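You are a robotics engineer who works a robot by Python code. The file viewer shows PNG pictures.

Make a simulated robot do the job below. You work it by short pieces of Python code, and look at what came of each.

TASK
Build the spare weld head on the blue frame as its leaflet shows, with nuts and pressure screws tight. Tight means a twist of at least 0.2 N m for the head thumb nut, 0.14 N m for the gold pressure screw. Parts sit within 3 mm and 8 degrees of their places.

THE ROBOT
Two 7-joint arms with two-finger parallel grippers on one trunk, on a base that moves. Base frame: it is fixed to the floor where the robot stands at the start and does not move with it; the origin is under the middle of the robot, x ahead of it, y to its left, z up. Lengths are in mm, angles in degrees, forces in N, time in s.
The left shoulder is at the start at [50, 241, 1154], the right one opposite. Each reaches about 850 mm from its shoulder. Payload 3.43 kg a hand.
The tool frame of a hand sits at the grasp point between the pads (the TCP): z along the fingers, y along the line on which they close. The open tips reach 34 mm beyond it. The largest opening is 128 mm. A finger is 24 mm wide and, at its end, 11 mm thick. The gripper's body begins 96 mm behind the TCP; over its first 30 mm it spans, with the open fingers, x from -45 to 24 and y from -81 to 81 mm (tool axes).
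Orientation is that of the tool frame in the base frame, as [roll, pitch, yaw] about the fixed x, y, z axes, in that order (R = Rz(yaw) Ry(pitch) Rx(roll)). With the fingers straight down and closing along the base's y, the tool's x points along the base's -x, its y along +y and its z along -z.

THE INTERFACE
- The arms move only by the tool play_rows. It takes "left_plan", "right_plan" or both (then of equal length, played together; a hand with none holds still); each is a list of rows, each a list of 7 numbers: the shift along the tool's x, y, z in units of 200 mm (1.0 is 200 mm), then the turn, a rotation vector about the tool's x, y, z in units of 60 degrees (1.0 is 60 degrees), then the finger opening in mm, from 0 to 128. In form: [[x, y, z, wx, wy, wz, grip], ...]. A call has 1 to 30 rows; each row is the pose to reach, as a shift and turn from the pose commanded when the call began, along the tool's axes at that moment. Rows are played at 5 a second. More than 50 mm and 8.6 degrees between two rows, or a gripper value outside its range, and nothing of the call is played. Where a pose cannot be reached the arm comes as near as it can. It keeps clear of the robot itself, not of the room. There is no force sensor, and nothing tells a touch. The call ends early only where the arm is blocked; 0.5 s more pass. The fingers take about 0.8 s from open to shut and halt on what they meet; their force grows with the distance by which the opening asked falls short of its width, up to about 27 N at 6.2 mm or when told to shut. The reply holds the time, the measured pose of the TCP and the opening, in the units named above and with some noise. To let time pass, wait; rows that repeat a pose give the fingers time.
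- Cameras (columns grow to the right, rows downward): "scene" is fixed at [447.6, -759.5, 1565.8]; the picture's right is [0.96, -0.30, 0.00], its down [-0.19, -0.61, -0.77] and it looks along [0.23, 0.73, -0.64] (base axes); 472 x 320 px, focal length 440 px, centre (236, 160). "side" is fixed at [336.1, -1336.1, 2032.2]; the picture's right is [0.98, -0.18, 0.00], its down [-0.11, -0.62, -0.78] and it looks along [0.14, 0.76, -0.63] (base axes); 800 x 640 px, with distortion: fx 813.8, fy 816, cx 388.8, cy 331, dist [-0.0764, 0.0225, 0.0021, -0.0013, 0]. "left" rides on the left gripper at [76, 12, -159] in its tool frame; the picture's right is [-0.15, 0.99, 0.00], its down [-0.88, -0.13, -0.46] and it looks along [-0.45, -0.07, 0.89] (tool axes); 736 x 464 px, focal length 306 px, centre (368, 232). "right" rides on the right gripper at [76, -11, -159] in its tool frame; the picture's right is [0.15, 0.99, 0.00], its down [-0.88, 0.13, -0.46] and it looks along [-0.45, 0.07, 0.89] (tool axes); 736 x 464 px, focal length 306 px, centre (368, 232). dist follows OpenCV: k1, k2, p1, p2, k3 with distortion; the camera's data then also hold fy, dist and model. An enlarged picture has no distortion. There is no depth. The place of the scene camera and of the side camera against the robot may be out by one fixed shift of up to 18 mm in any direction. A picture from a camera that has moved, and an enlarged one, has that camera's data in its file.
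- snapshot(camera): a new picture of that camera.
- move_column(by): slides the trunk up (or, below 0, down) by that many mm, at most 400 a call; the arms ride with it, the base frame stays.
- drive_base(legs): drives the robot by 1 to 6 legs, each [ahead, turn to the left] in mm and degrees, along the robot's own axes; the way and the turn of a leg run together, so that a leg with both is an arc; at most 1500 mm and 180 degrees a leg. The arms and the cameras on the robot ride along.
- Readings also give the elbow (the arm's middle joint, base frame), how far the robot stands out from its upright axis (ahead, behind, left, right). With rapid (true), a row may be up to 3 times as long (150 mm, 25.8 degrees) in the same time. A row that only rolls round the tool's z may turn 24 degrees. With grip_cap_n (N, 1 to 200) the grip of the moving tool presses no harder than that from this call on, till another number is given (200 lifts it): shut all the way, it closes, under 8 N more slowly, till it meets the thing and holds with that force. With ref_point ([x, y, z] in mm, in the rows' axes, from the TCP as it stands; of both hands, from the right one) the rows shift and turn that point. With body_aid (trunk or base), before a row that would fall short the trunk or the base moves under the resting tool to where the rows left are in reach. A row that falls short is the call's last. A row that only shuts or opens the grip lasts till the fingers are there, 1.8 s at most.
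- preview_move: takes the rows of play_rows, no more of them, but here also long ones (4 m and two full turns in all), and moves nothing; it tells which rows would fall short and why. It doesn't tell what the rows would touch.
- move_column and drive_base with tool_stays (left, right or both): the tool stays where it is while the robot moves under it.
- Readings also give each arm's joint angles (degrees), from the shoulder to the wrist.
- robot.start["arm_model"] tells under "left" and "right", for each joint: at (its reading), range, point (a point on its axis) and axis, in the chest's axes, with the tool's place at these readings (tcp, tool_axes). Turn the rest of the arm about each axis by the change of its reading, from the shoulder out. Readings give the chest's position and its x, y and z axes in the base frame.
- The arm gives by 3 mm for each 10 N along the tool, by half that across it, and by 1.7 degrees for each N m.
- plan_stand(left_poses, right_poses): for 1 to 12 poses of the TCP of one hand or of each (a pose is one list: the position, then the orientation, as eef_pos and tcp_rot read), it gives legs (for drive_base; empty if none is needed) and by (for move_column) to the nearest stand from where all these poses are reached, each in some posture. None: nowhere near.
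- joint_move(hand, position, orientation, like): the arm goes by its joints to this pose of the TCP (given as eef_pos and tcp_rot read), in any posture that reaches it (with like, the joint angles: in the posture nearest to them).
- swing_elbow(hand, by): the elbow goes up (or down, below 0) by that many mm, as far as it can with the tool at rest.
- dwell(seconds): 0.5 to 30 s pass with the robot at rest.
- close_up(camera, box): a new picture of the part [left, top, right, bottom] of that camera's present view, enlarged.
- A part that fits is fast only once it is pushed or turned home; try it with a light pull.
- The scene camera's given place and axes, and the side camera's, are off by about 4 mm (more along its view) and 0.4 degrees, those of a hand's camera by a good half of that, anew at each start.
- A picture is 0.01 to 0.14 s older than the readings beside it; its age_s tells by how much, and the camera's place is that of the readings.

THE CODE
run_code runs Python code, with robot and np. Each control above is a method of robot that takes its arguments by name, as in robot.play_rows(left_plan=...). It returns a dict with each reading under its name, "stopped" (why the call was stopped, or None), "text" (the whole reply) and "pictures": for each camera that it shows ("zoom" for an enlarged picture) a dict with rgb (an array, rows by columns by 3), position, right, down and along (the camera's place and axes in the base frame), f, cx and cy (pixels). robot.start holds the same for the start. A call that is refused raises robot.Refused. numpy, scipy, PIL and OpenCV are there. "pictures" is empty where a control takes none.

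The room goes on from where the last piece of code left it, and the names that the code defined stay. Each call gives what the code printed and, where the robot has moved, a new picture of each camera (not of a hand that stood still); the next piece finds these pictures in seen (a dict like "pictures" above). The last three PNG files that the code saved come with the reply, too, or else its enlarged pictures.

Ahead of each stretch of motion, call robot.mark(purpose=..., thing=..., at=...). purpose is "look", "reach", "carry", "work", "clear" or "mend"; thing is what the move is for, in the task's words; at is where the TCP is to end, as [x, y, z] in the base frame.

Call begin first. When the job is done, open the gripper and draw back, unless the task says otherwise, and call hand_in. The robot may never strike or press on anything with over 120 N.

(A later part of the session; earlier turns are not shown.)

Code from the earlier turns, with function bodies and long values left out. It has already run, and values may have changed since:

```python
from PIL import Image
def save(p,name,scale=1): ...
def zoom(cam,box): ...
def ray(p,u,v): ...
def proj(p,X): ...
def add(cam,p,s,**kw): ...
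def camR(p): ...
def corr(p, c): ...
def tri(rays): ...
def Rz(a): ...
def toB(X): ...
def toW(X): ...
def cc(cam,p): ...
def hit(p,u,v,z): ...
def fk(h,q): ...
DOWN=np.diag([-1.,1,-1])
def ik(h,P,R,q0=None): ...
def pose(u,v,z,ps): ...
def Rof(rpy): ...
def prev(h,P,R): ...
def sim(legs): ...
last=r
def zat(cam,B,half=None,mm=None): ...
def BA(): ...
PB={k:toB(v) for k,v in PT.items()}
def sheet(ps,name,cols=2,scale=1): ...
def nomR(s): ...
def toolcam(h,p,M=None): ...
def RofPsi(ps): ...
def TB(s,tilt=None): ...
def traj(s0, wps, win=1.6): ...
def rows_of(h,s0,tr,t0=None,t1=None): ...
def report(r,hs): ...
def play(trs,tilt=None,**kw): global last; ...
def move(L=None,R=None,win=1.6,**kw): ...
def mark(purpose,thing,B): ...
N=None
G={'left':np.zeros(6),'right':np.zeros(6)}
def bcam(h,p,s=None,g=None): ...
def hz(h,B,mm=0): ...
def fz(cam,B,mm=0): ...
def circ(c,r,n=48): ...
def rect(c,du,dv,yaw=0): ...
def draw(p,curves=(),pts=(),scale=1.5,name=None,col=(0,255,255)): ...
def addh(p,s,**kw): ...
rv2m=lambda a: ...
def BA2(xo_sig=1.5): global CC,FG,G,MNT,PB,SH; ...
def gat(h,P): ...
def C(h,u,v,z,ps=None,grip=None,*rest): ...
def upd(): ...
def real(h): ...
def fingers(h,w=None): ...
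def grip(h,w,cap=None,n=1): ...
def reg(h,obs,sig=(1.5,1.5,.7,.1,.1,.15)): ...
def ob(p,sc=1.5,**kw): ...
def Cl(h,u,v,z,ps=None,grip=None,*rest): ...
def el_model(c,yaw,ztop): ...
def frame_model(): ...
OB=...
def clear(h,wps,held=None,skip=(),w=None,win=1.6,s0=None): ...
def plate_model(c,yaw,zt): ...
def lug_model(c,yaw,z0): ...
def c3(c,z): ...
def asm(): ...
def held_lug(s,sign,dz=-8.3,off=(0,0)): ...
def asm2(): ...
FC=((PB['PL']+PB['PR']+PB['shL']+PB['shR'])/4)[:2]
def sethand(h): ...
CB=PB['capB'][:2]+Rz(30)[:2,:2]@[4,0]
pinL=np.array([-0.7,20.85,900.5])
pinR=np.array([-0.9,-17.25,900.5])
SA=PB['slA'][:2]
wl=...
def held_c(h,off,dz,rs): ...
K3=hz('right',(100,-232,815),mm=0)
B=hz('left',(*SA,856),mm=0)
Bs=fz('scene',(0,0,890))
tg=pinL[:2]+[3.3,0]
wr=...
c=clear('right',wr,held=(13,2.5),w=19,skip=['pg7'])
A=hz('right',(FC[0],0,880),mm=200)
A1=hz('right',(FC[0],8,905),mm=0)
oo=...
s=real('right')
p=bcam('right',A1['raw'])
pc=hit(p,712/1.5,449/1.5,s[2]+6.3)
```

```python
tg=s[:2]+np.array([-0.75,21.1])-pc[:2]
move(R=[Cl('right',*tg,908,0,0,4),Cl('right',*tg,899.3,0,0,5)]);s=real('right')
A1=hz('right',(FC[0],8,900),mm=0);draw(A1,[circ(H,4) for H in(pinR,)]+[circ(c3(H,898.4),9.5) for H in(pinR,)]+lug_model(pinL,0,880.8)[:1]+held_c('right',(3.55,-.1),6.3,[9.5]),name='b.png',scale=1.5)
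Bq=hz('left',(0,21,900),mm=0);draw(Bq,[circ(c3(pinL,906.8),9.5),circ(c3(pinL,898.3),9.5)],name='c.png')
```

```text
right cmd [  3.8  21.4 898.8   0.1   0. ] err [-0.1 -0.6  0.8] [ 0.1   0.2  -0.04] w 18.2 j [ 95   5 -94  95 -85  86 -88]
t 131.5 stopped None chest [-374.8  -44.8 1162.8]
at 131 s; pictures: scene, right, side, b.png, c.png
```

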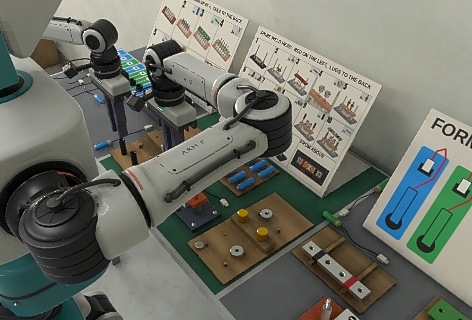

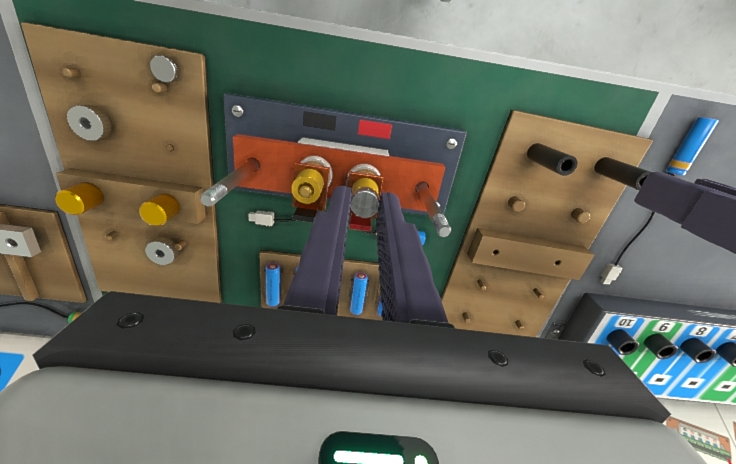

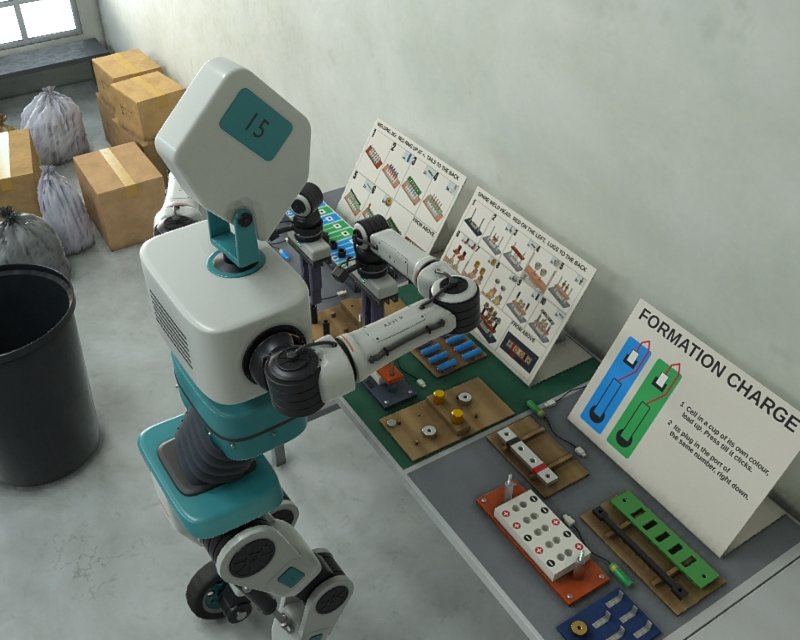

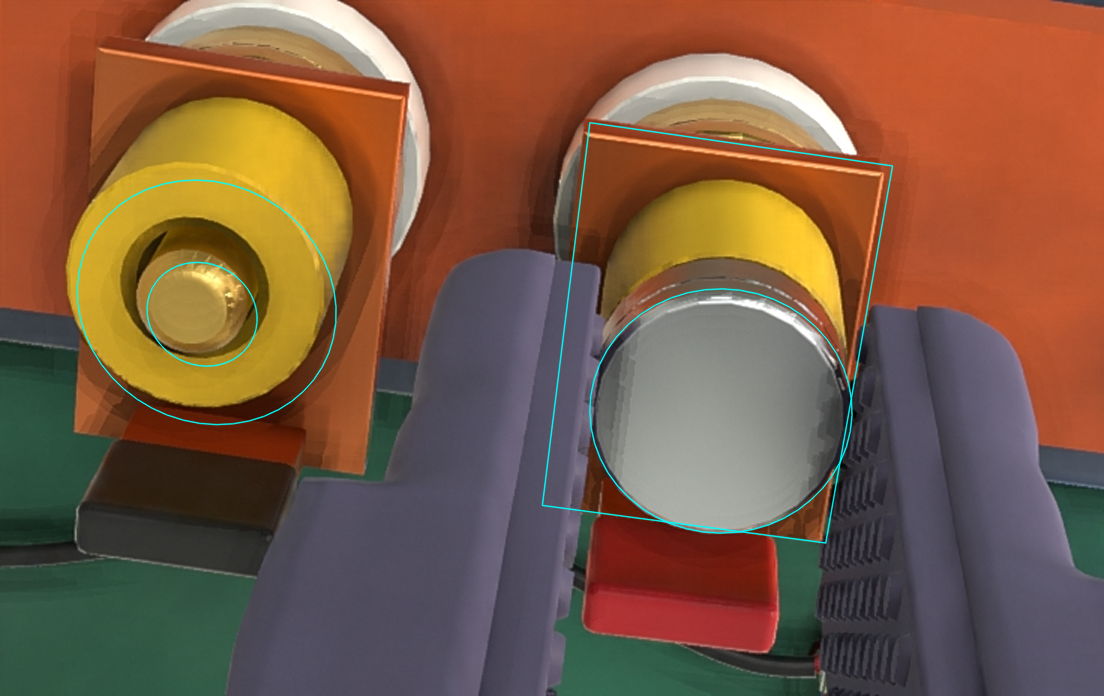

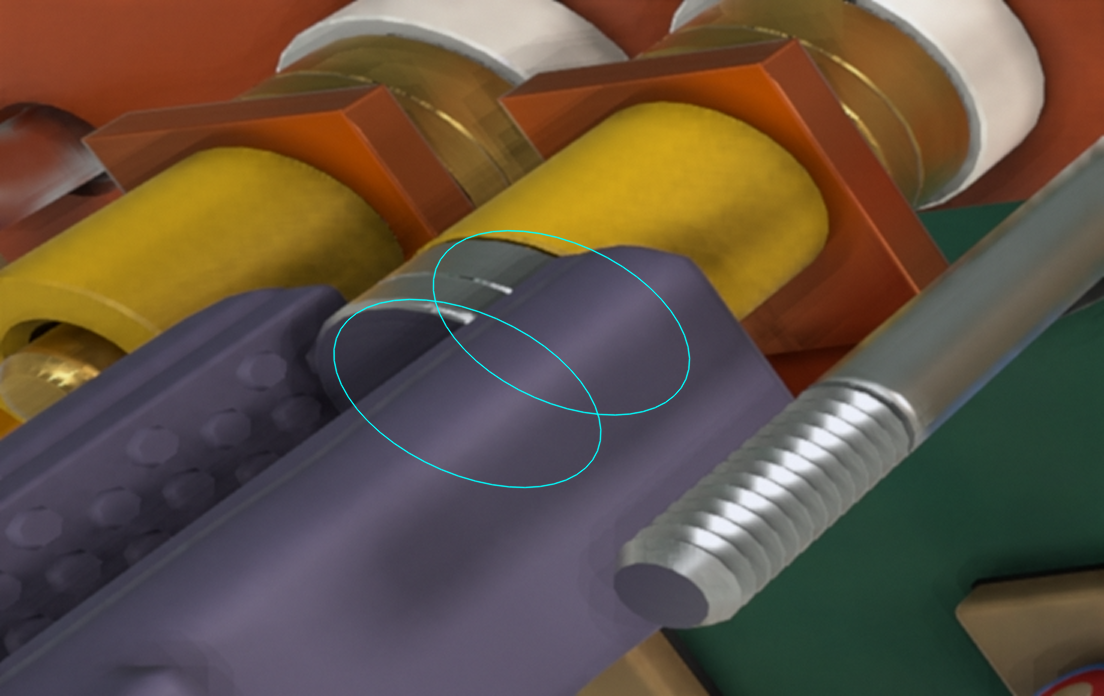

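```python
mark('clear','first grey cap',(*tg,920))
grip('right',25)
OB['capL']=(*pinL[:2],9.5,907)
P=PB['capA'][:2]+[.2,-.2]
mark('reach','second grey cap',(*P,808))
wr=[(N,N,920,N,25,16),C('right',-50,-10,926,-4,26,40),C('right',-56,-115,890,-16,27,40),C('right',*P,845,-20,27,32),C('right',*P,808.3,-20,27,13)]
c=clear('right',wr,skip=['capA','capL','sprL']);assert min(c.values(),default=99)>3
move(R=wr);grip('right',0,12);sethand('right');s=real('right');OB.pop('capA')
K3=hz('right',(*P,815),mm=0);draw(K3,held_c('right',(0,0),6,[9.5])+[circ(PB['pg5'],3)],name='c.png')
assert 17<last['right_gripper_width']<20
G['right']=np.array([-1.1,.3,0.3,0,0,-.1]);tg=pinR[:2]+[-.3,0]
wr=[(N,N,832,N,0,16),C('right',-55,-110,900,-10,0,40),Cl('right',-48,-25,926,-2,0,40),Cl('right',*tg,926,0,0,26),Cl('right',*tg,912,0,0,10)]
c=clear('right',wr,held=(10,2.5),w=19,skip=['pg5']);assert min(c.values(),default=99)>3
mark('carry','second grey cap onto the right spring',(*tg,900))
move(R=wr);s=real('right')
A=hz('right',(FC[0],0,880),mm=200);draw(A,asm2()+lug_model(pinL,0,880.8)[:1]+lug_model(pinR,0,880.8)[:1],name='a.png',scale=2)
A1=hz('right',(FC[0],-5,905),mm=0);draw(A1,[circ(c3(pinR,898.3),9.5),circ(c3(pinL,906.8),9.5)]+lug_model(pinR,0,880.8)[:1]+held_c('right',(0,0),6,[9.5]),name='b.png',scale=1.5)
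```

```text
right cmd [  3.8  21.4 898.8   0.1  25. ] err [-0.2 -0.6  0.7] [ 0.1   0.2  -0.04] w 25.2 j [ 95   5 -94  95 -85  86 -88]
t 132.7 stopped None chest [-374.8  -44.9 1162.8]
rows 12 near {'postL': 11.7, 'postR': 11.7, 'pinR': 9.9, 'pinL': 6.7, 'tabL': 4.0, 'tabR': 7.1, 'pg5': 9.5, 'sprR': 5.7}
right cmd [ -53.1 -149.2  808.2  -20.    27. ] err [-2.1  0.6  0.3] [0.22 0.03 0.03] w 26.3 j [  87   37 -106  127 -103   77  -65]
t 135.6 stopped None chest [-374.7  -45.  1165.7]
right cmd [ -53.1 -149.2  808.2  -20.     0. ] err [-2.3  0.4  0.2] [0.1  0.28 0.03] w 18.1 j [  87   36 -106  127 -102   78  -66]
t 136.6 stopped None chest [-374.7  -45.1 1165.7]
rows 11 near {'postR': 11.2, 'pinR': 7.3, 'pinL': 12.2, 'tabL': 10.4, 'tabR': 5.8, 'sprR': 10.3, 'sprL': 12.8, 'capL': 7.2}
right cmd [ -0.1 -17.6 911.7   0.1   0. ] err [0.3 0.3 0.7] [-0.1   0.2   0.06] w 18.1 j [ 96  12 -94 102 -84  87 -88]
t 139.2 stopped None chest [-375.4  -44.2 1166.3]
at 139 s; pictures: scene, right, side, c.png, a.png, b.png
```

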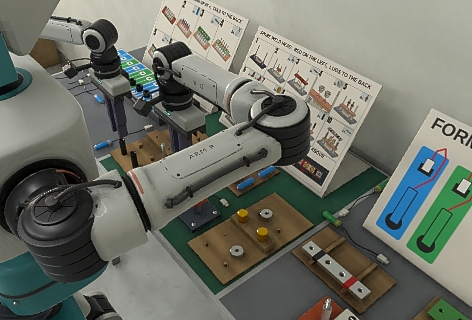

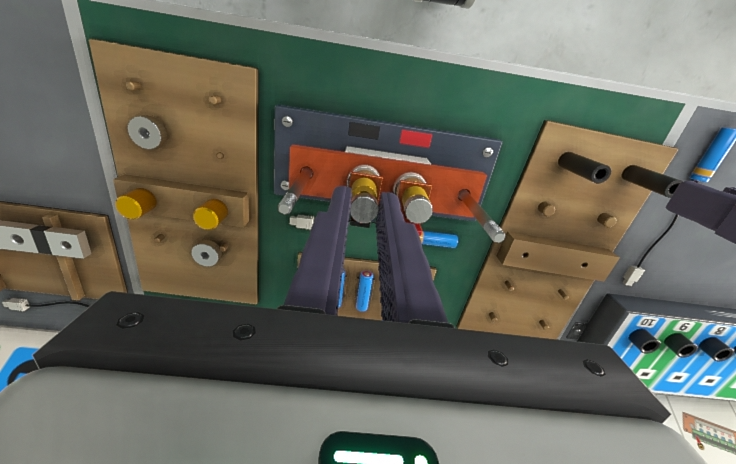

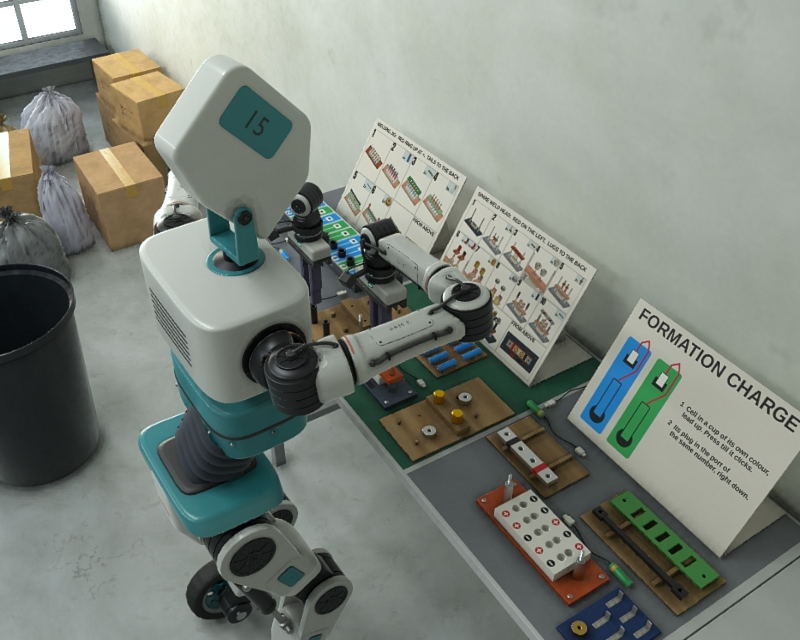

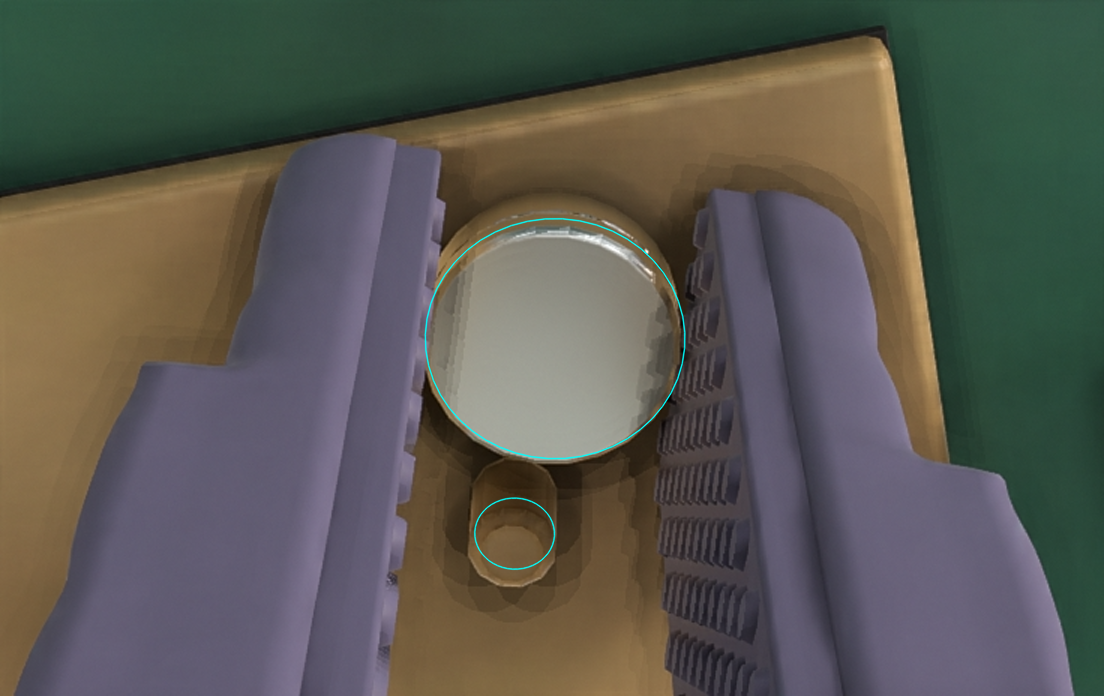

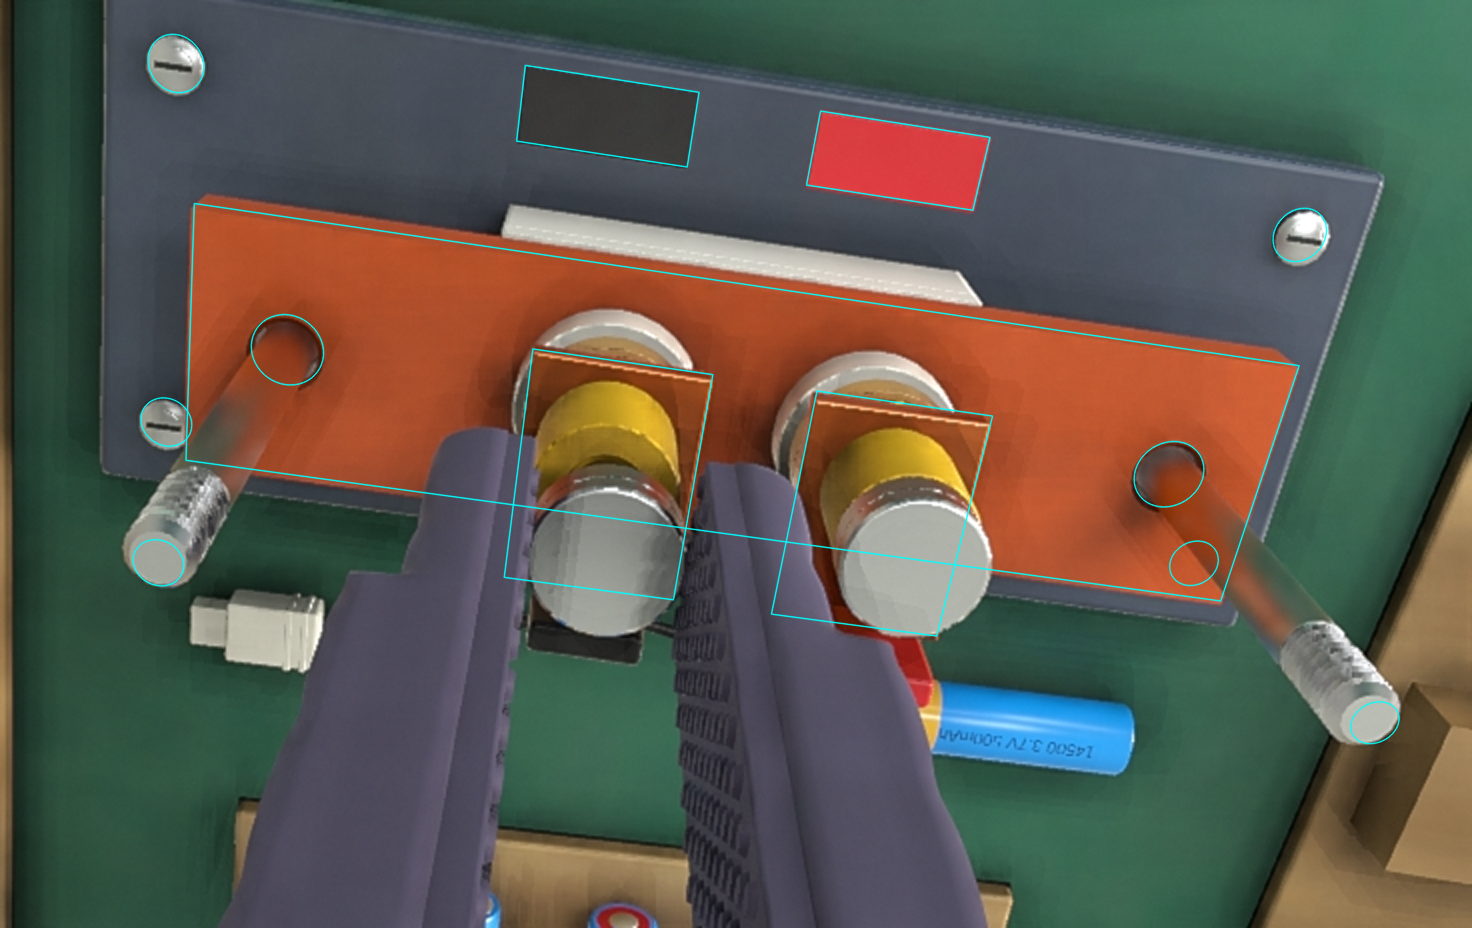

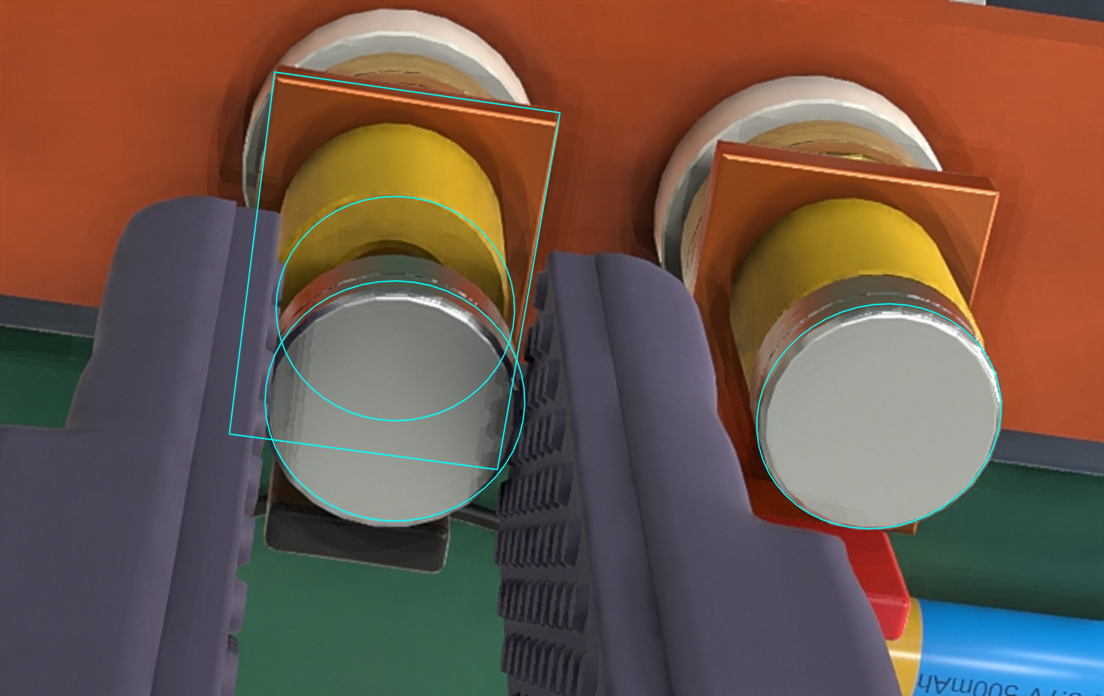

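```python
tg=s[:2]+[-.5,0]
move(R=[Cl('right',*tg,908,0,0,4),Cl('right',*tg,899.6,0,0,5)]);s=real('right')
A1=hz('right',(FC[0],-5,900),mm=0);draw(A1,[circ(c3(pinL,906.8),9.5)]+lug_model(pinR,0,880.8)[:1]+held_c('right',(-.55,0),6,[9.5]),name='b.png',scale=1.5)
Bq=hz('left',(0,0,900),mm=0);draw(Bq,(),name='c.png')
```

```text
right cmd [ -0.6 -17.6 899.3   0.1   0. ] err [-0.   0.7  1.7] [-0.1   0.2  -0.04] w 18.1 j [ 95  12 -94 102 -86  86 -88]
t 140.4 stopped None chest [-375.4  -44.2 1166.3]
at 140 s; pictures: scene, right, side, b.png, c.png
```

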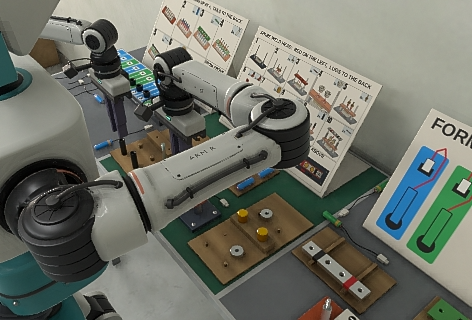

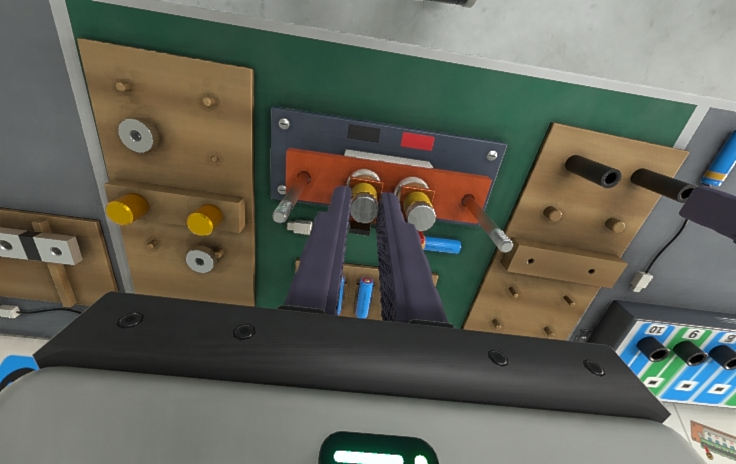

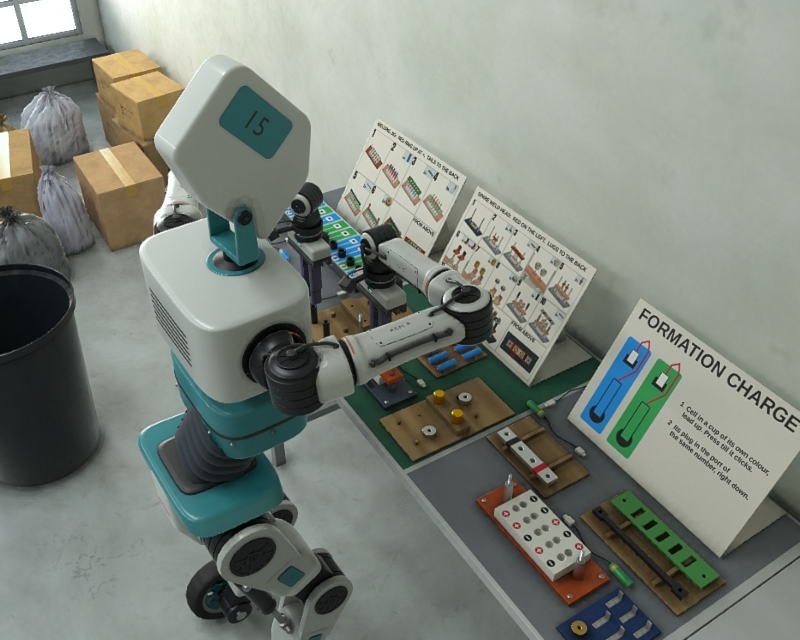

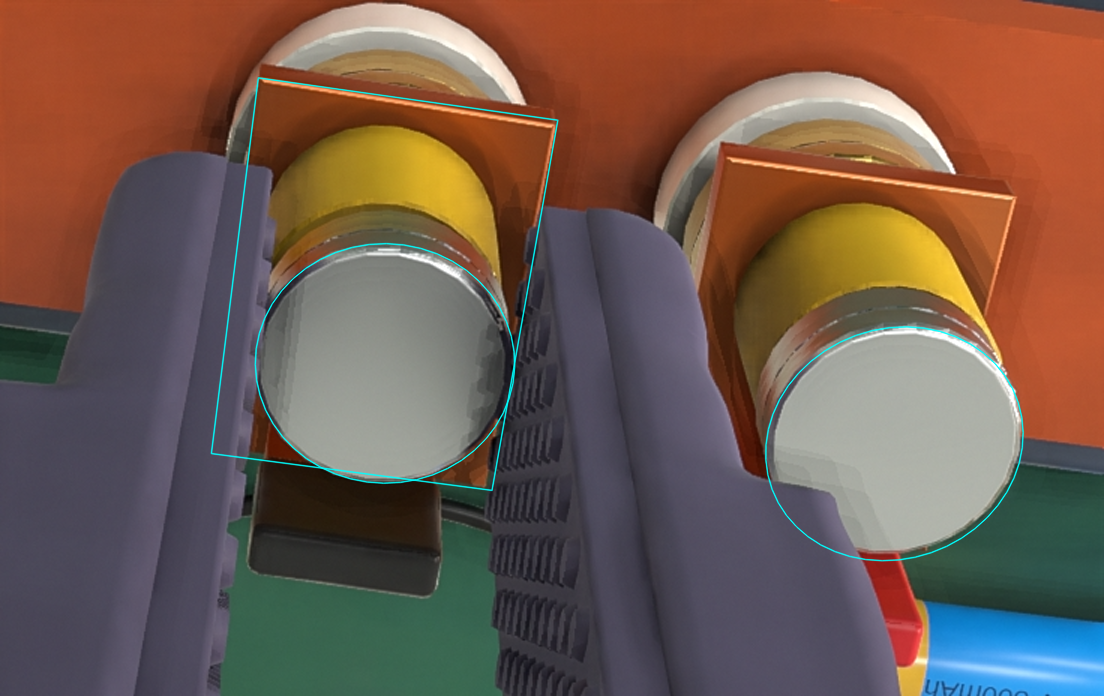

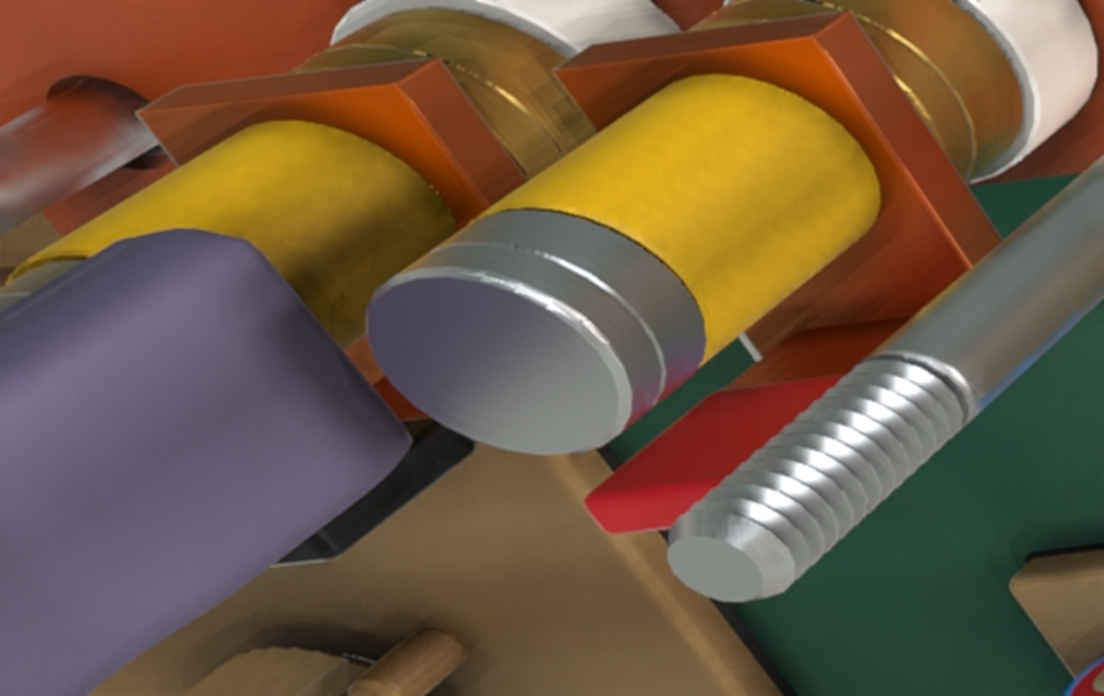

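```python
sethand('left')
B=hz('left',(*SA,856),mm=0);draw(B,[circ(PB['slA'],r) for r in(8,5.4)],name='b.png')
B2=hz('left',(*PB['slB'][:2],840),mm=0);draw(B2,[circ(PB['slB'],r) for r in(8,5.4)]+[circ(c3(PB['slB'],806),8)],name='c.png')
```

```text
at 140 s; pictures: b.png, c.png
```

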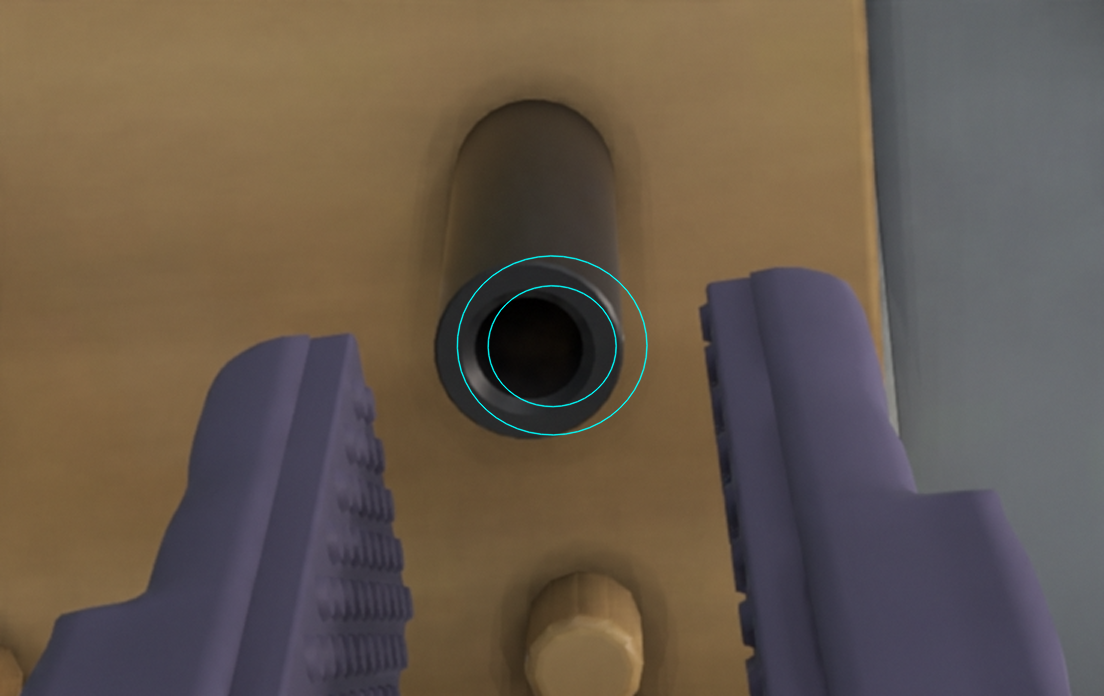

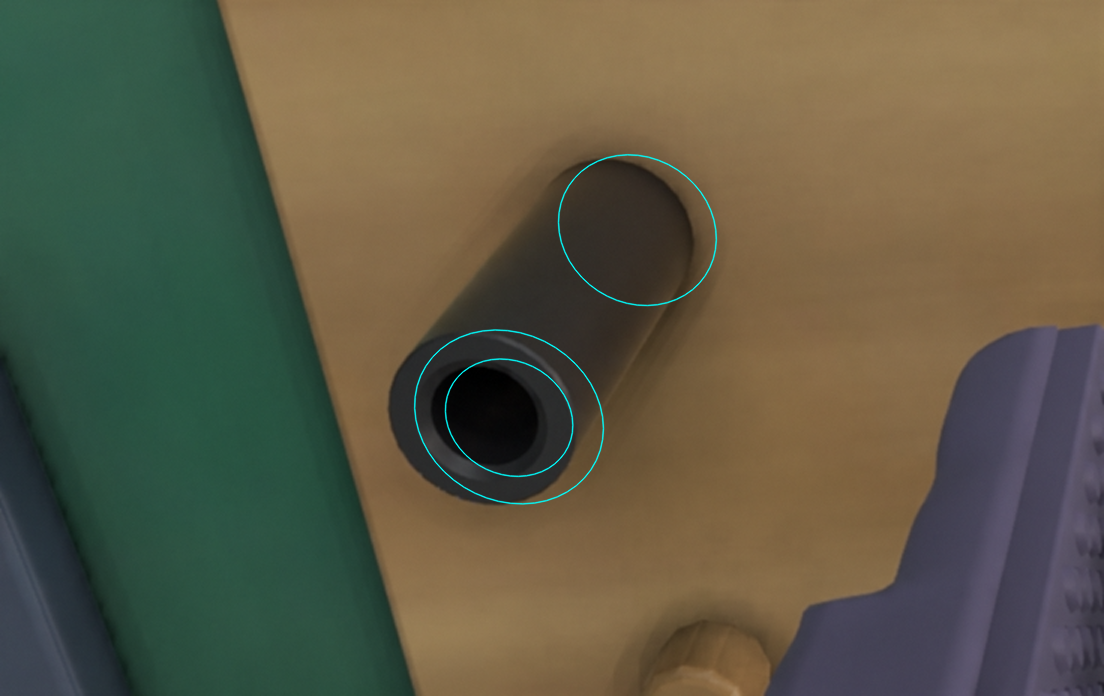

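```python
mark('clear','second grey cap',(*tg,920))
grip('right',25)
OB['capR']=(*pinR[:2],9.5,907)
BAR=(PB['b1'][:2]+PB['b4'][:2]+PB['b2'][:2]+PB['b3'][:2])/4;print(BAR,PB['b1'],PB['b4'])
wr=[(N,N,922,N,25,16),C('right',60,-22,945,-30,28,40),C('right',*BAR,945,-222,42,40)]
c=clear('right',wr,skip=['capR','sprR']);assert min(c.values(),default=99)>3
G['left'][1]+=1.9;G['left'][0]-=.15
wl=[Cl('left',*SA,862,0,25,12),Cl('left',*SA,841,0,25,12)]
mark('reach','first black sleeve',(*SA,841))
move(L=wl,R=wr);grip('left',0,14);s=real('left');OB.pop('slA')
B=hz('left',(*SA,850),mm=0);draw(B,held_c('left',(0,0),15,[8,5.4])+held_c('left',(0,0),-35,[8]),name='b.png')
Bs=fz('scene',(0,0,890));draw(Bs,[circ(c3(H,906.8),9.5) for H in(pinL,pinR)]+lug_model(pinL,0,880.8)+lug_model(pinR,0,880.8),scale=2,name='c.png')
```

```text
right cmd [ -0.6 -17.6 899.3   0.1  25. ] err [ 0.2 -0.2  0.4] [-0.1   0.1  -0.04] w 25.1 j [ 95  12 -95 102 -86  86 -88]
t 141.2 stopped None chest [-375.4  -44.2 1166.2]
[ 121.92 -376.37] [ 122.03 -310.36  825.83] [ 121.51 -442.59  826.22]
rows 30 near {'postR': 13.8, 'pinR': 7.8, 'pinL': 9.3, 'tabL': 7.7, 'tabR': 6.0, 'sprL': 4.3, 'capL': 4.3}
left cmd [-31.6 242.3 839.8  -0.   25. ] err [ 0.  -0.3  0.4] [-0.1   0.1   0.16] w 25.0 j [ 82  68 -92 126  82 -84  57]
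right cmd [ 123.3 -377.   944.9 -222.    42. ] err [-0.4  0.3 -0. ] [ 0.06  0.22 -0.27] w 41.1 j [ 107   58 -105   92  -81   90   77]
t 147.8 stopped None chest [-375.   -44.3 1164.9]
left cmd [-31.6 242.3 839.8  -0.    0. ] err [ 0.  -0.5  0.5] [-0.1   0.1   0.16] w 15.0 j [ 82  68 -92 126  82 -84  57]
t 148.8 stopped None chest [-375.1  -44.4 1164.9]
at 149 s; pictures: scene, right, left, side, b.png, c.png
```

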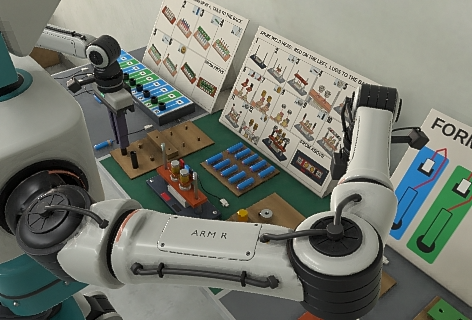

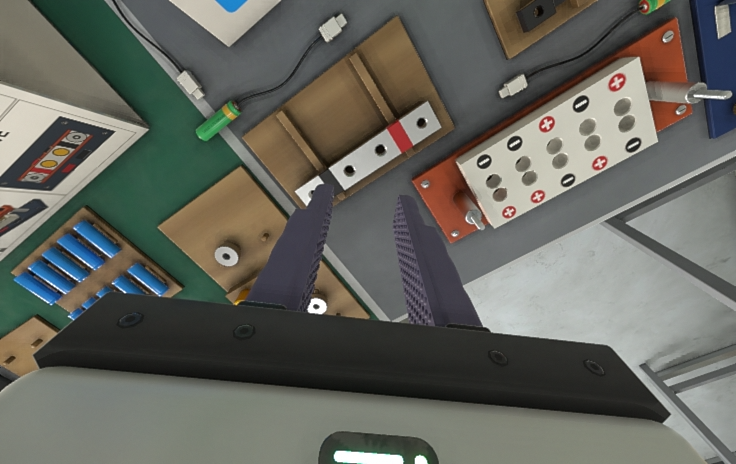

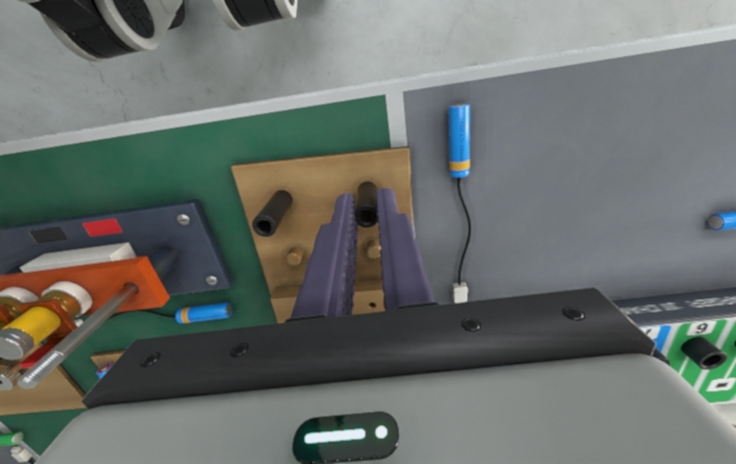

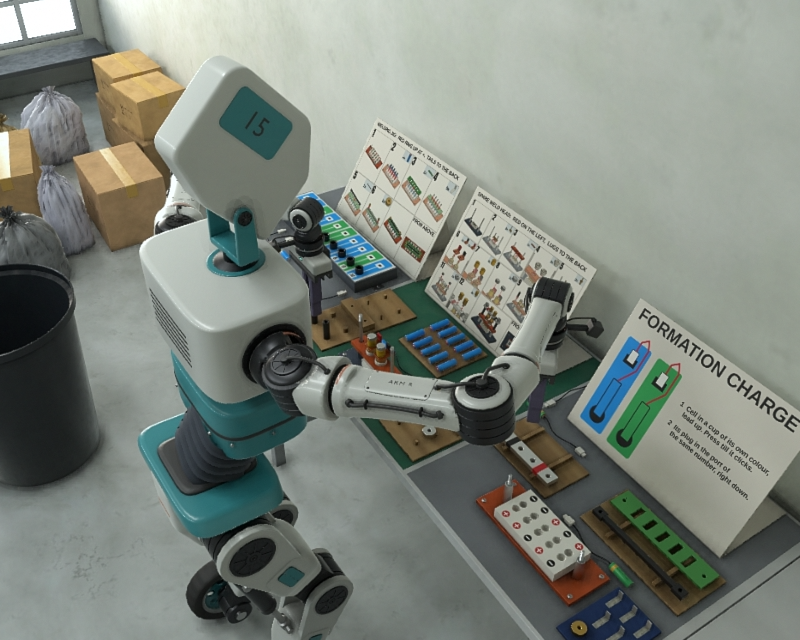

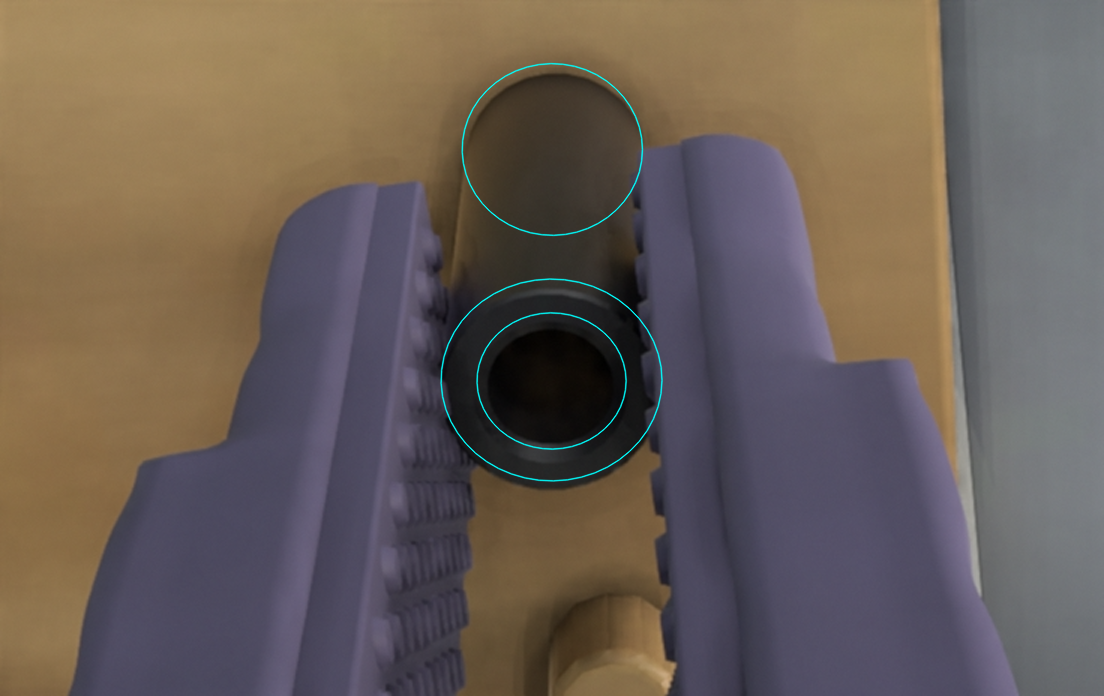

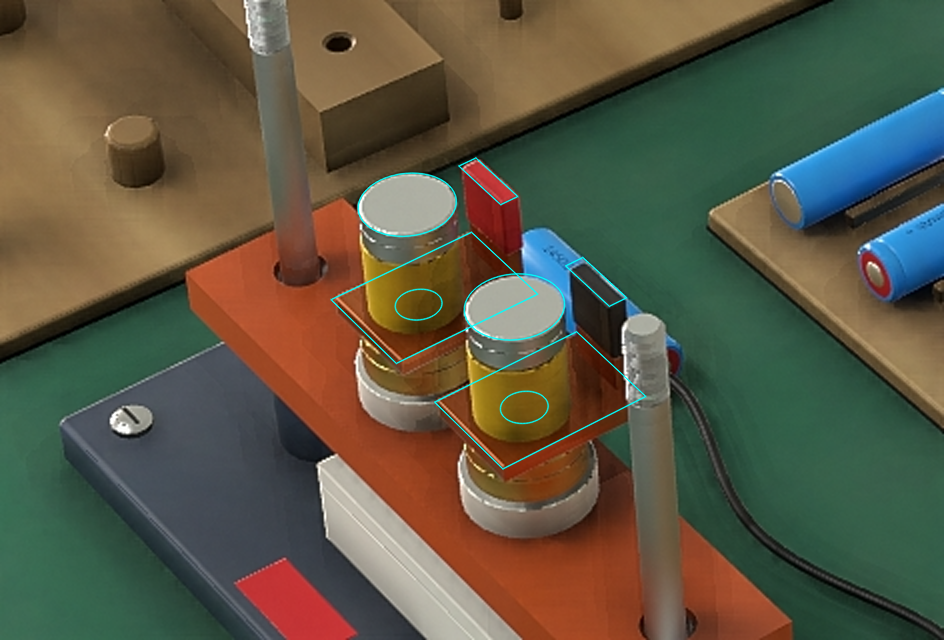

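```python
PR_=PB['PR'][:2]*0+FC+[0,-66];PL_=FC+[0,66]
G['left']=np.array([-1.2,-.6,.4,-.1,-.12,.1]);tg=PR_+[-.7,0]
wl=[(N,N,872,N,0,15),C('left',-30,190,935,0,0,40),Cl('left',-18,70,990,0,0,42),Cl('left',*tg,992,0,0,38),Cl('left',*tg,978,0,0,10)]
c=clear('left',wl,held=(9,35.5),w=16);assert min(c.values(),default=99)>3
mark('carry','first black sleeve onto the right post',(*tg,893))
move(L=wl);s=real('left')
A=hz('left',(FC[0],-10,880),mm=230);draw(A,asm2(),name='a.png',scale=2)
A1=hz('left',(*PR_,945),mm=0);draw(A1,[circ(c3(PR_,z),4) for z in(934,920)]+[circ(c3(PR_,858.3),5.2)]+held_c('left',(-.7,0),15,[8,5.4])+held_c('left',(-.7,0),-35,[8]),name='b.png',scale=1.5)
Bs=fz('scene',(*PR_,945));draw(Bs,[circ(c3(PR_,935.6),2.6)]+held_c('left',(-.7,0),-35,[8]),scale=2,name='c.png')
```

```text
rows 14 near {'postL': 10.8, 'postR': 6.1}
left cmd [ -1.4 -63.9 977.6  -0.1   0. ] err [-1.5 -1.5  0.8] [-0.1   0.1   0.26] w 14.9 j [ 99   8 -84  98 100 -96  89]
t 151.9 stopped None chest [-375.1  -44.4 1165.4]
at 152 s; pictures: scene, left, side, a.png, b.png, c.png
```

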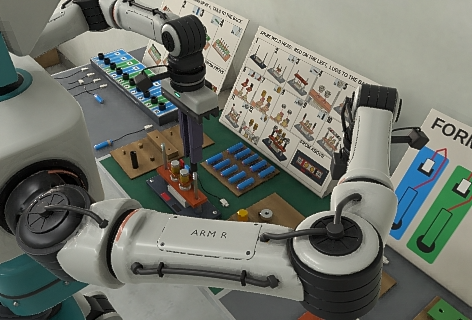

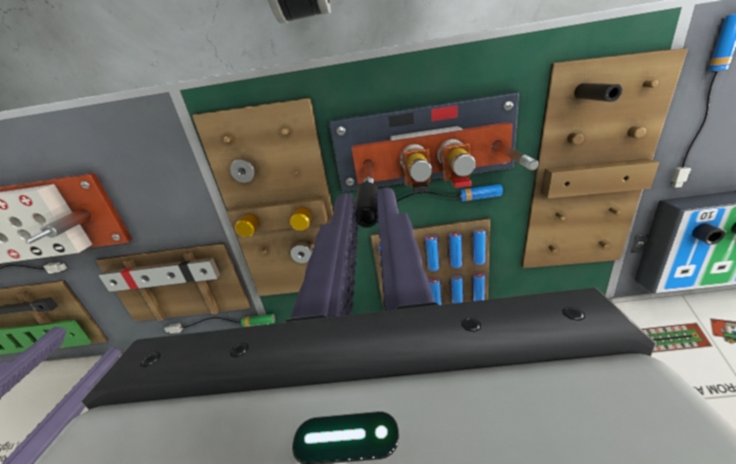

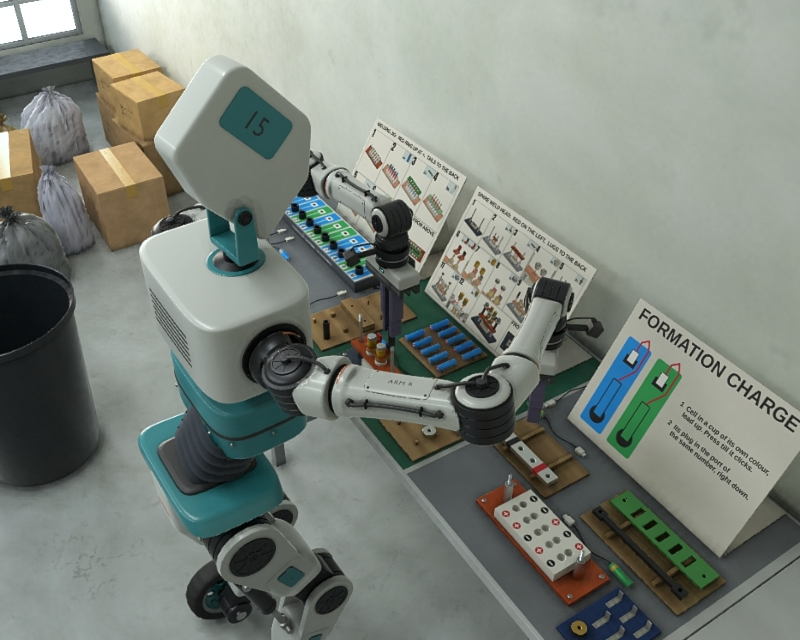

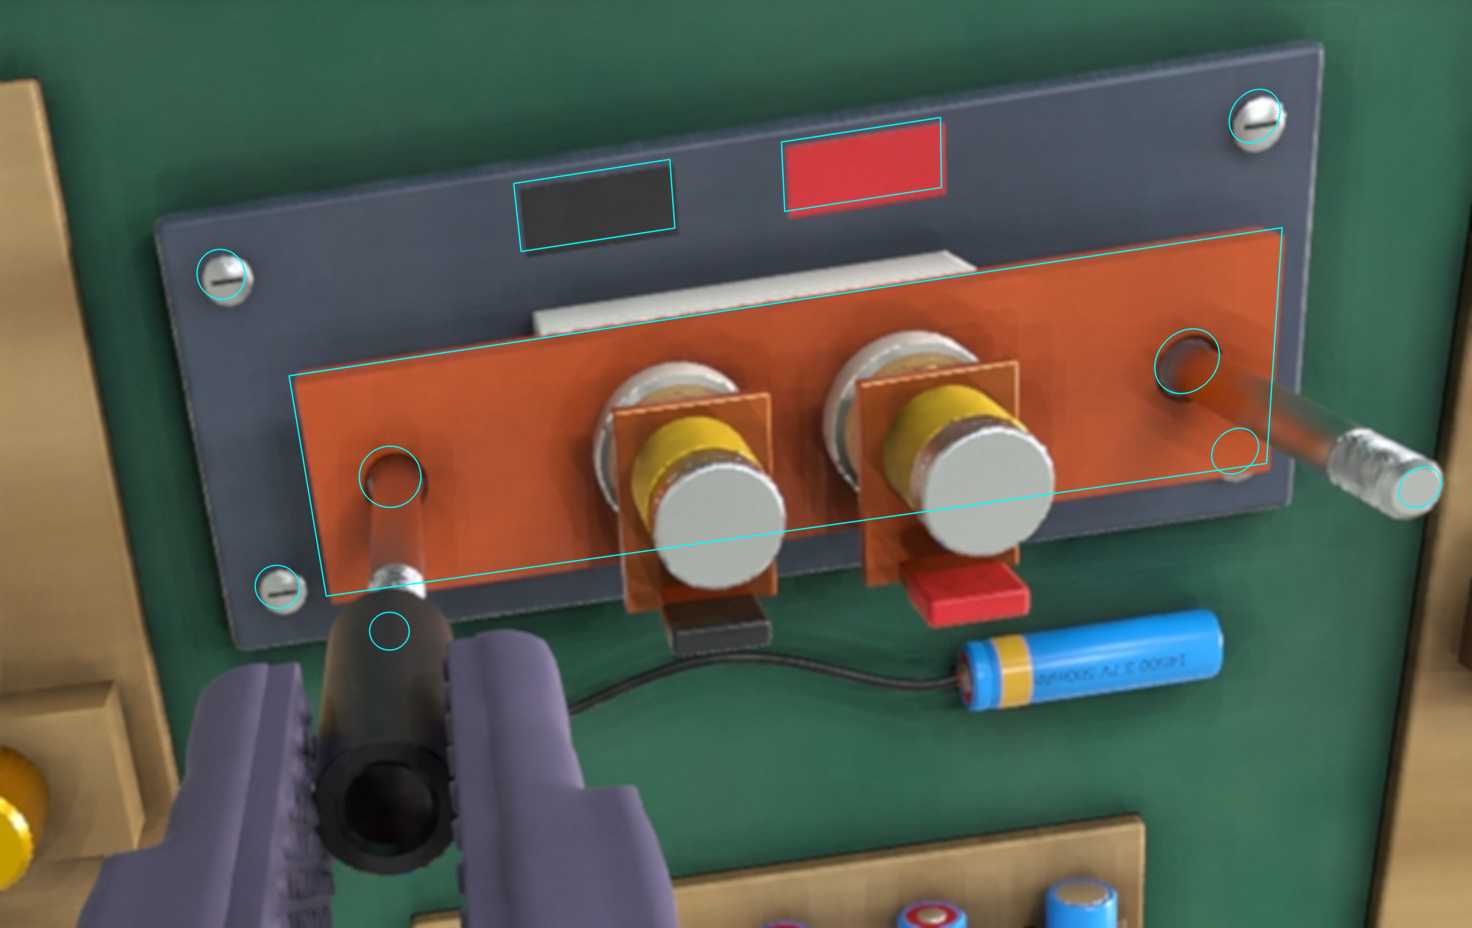

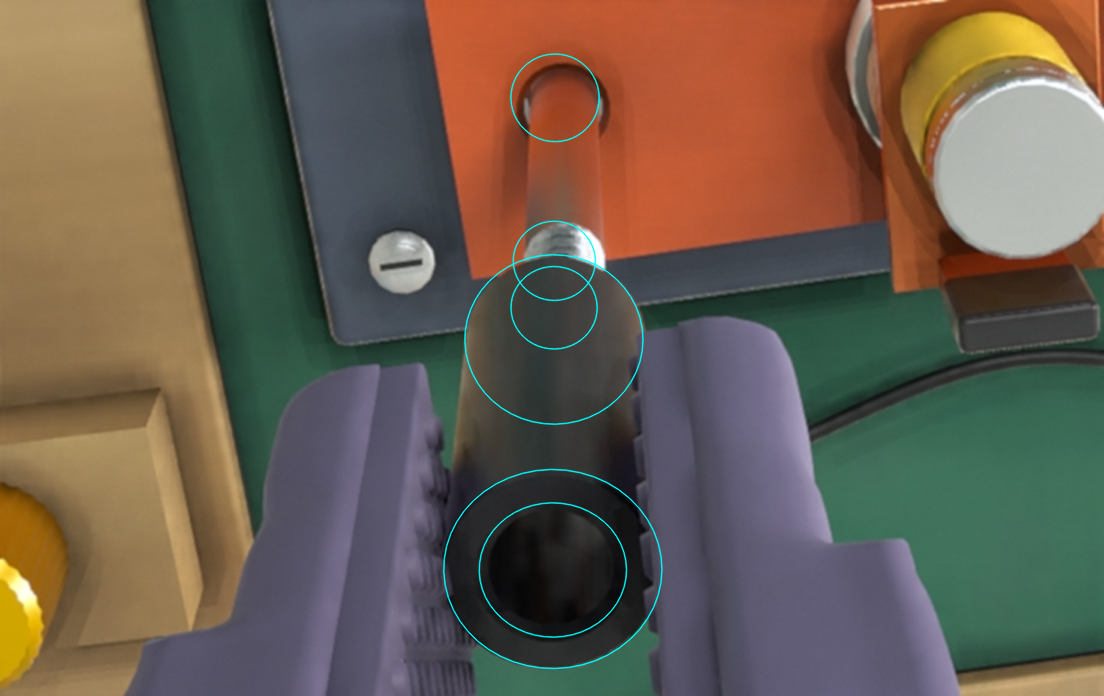

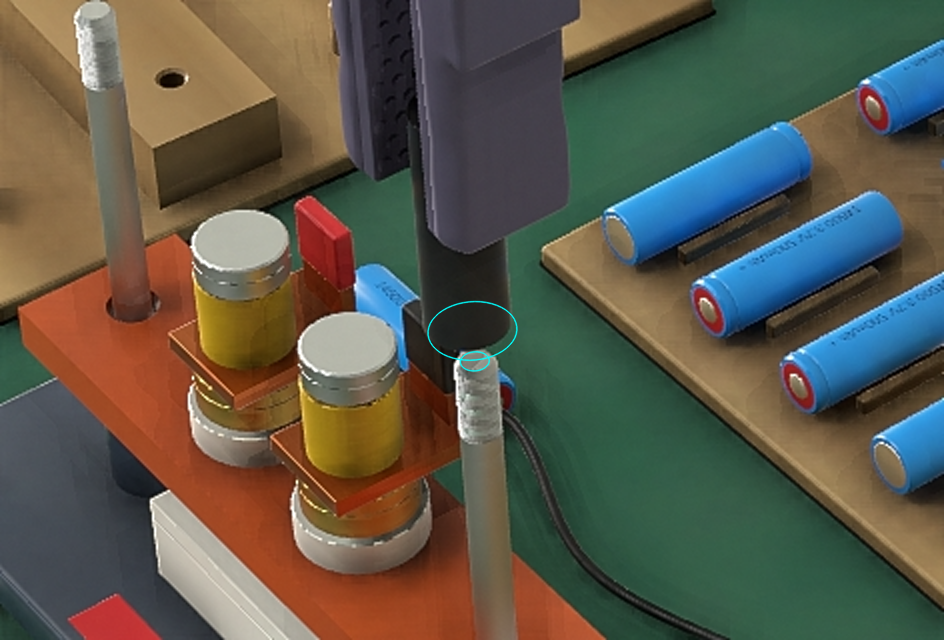

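```python
oo=dict(sFR=(227,281),sFL=(1260,124),sBR=(282,591),PL=(1419,489),rFR=(783,145),rFL=(943,121),rBR=(787,217),rBL=(944,193),kFR=(517,186),kBL=(676,232))
addh(A,2,**oo)
reg('left',ob(A,2,**oo),sig=(1.5,1.5,1.5,.1,.1,.15));s=real('left')
def bright(p,gam=0.5,crop=None,scale=4,curves=()):
    q=dict(p);q['rgb']=(255*(p['rgb']/255.)**gam).astype('uint8')
    if crop:
        x0,y0,x1,y1=crop;q['rgb']=q['rgb'][y0:y1,x0:x1];q['cx']=p['cx']-x0;q['cy']=p['cy']-y0
    return draw(q,curves,scale=scale)
cv=[circ(c3(PR_,935.6),2.6)]+held_c('left',(-.7,0),-35,[8])
Bd=fz('side',(*PR_,945))
i1=bright(Bs,.5,(180,90,300,230),6,cv);i2=bright(Bd,.5,(340,240,460,380),6,cv)
Image.fromarray(np.hstack([i1,i2])).save('a.png')
```

```text
G [-1.78 -1.23  0.39 -0.   -0.1   0.16] (model [-0.96 -0.72  1.49 -0.05 -0.11  0.01] ) rms px 1.368742010822878 real [ -3.14 -65.16 977.99   0.06]
at 152 s; pictures: a.png
```

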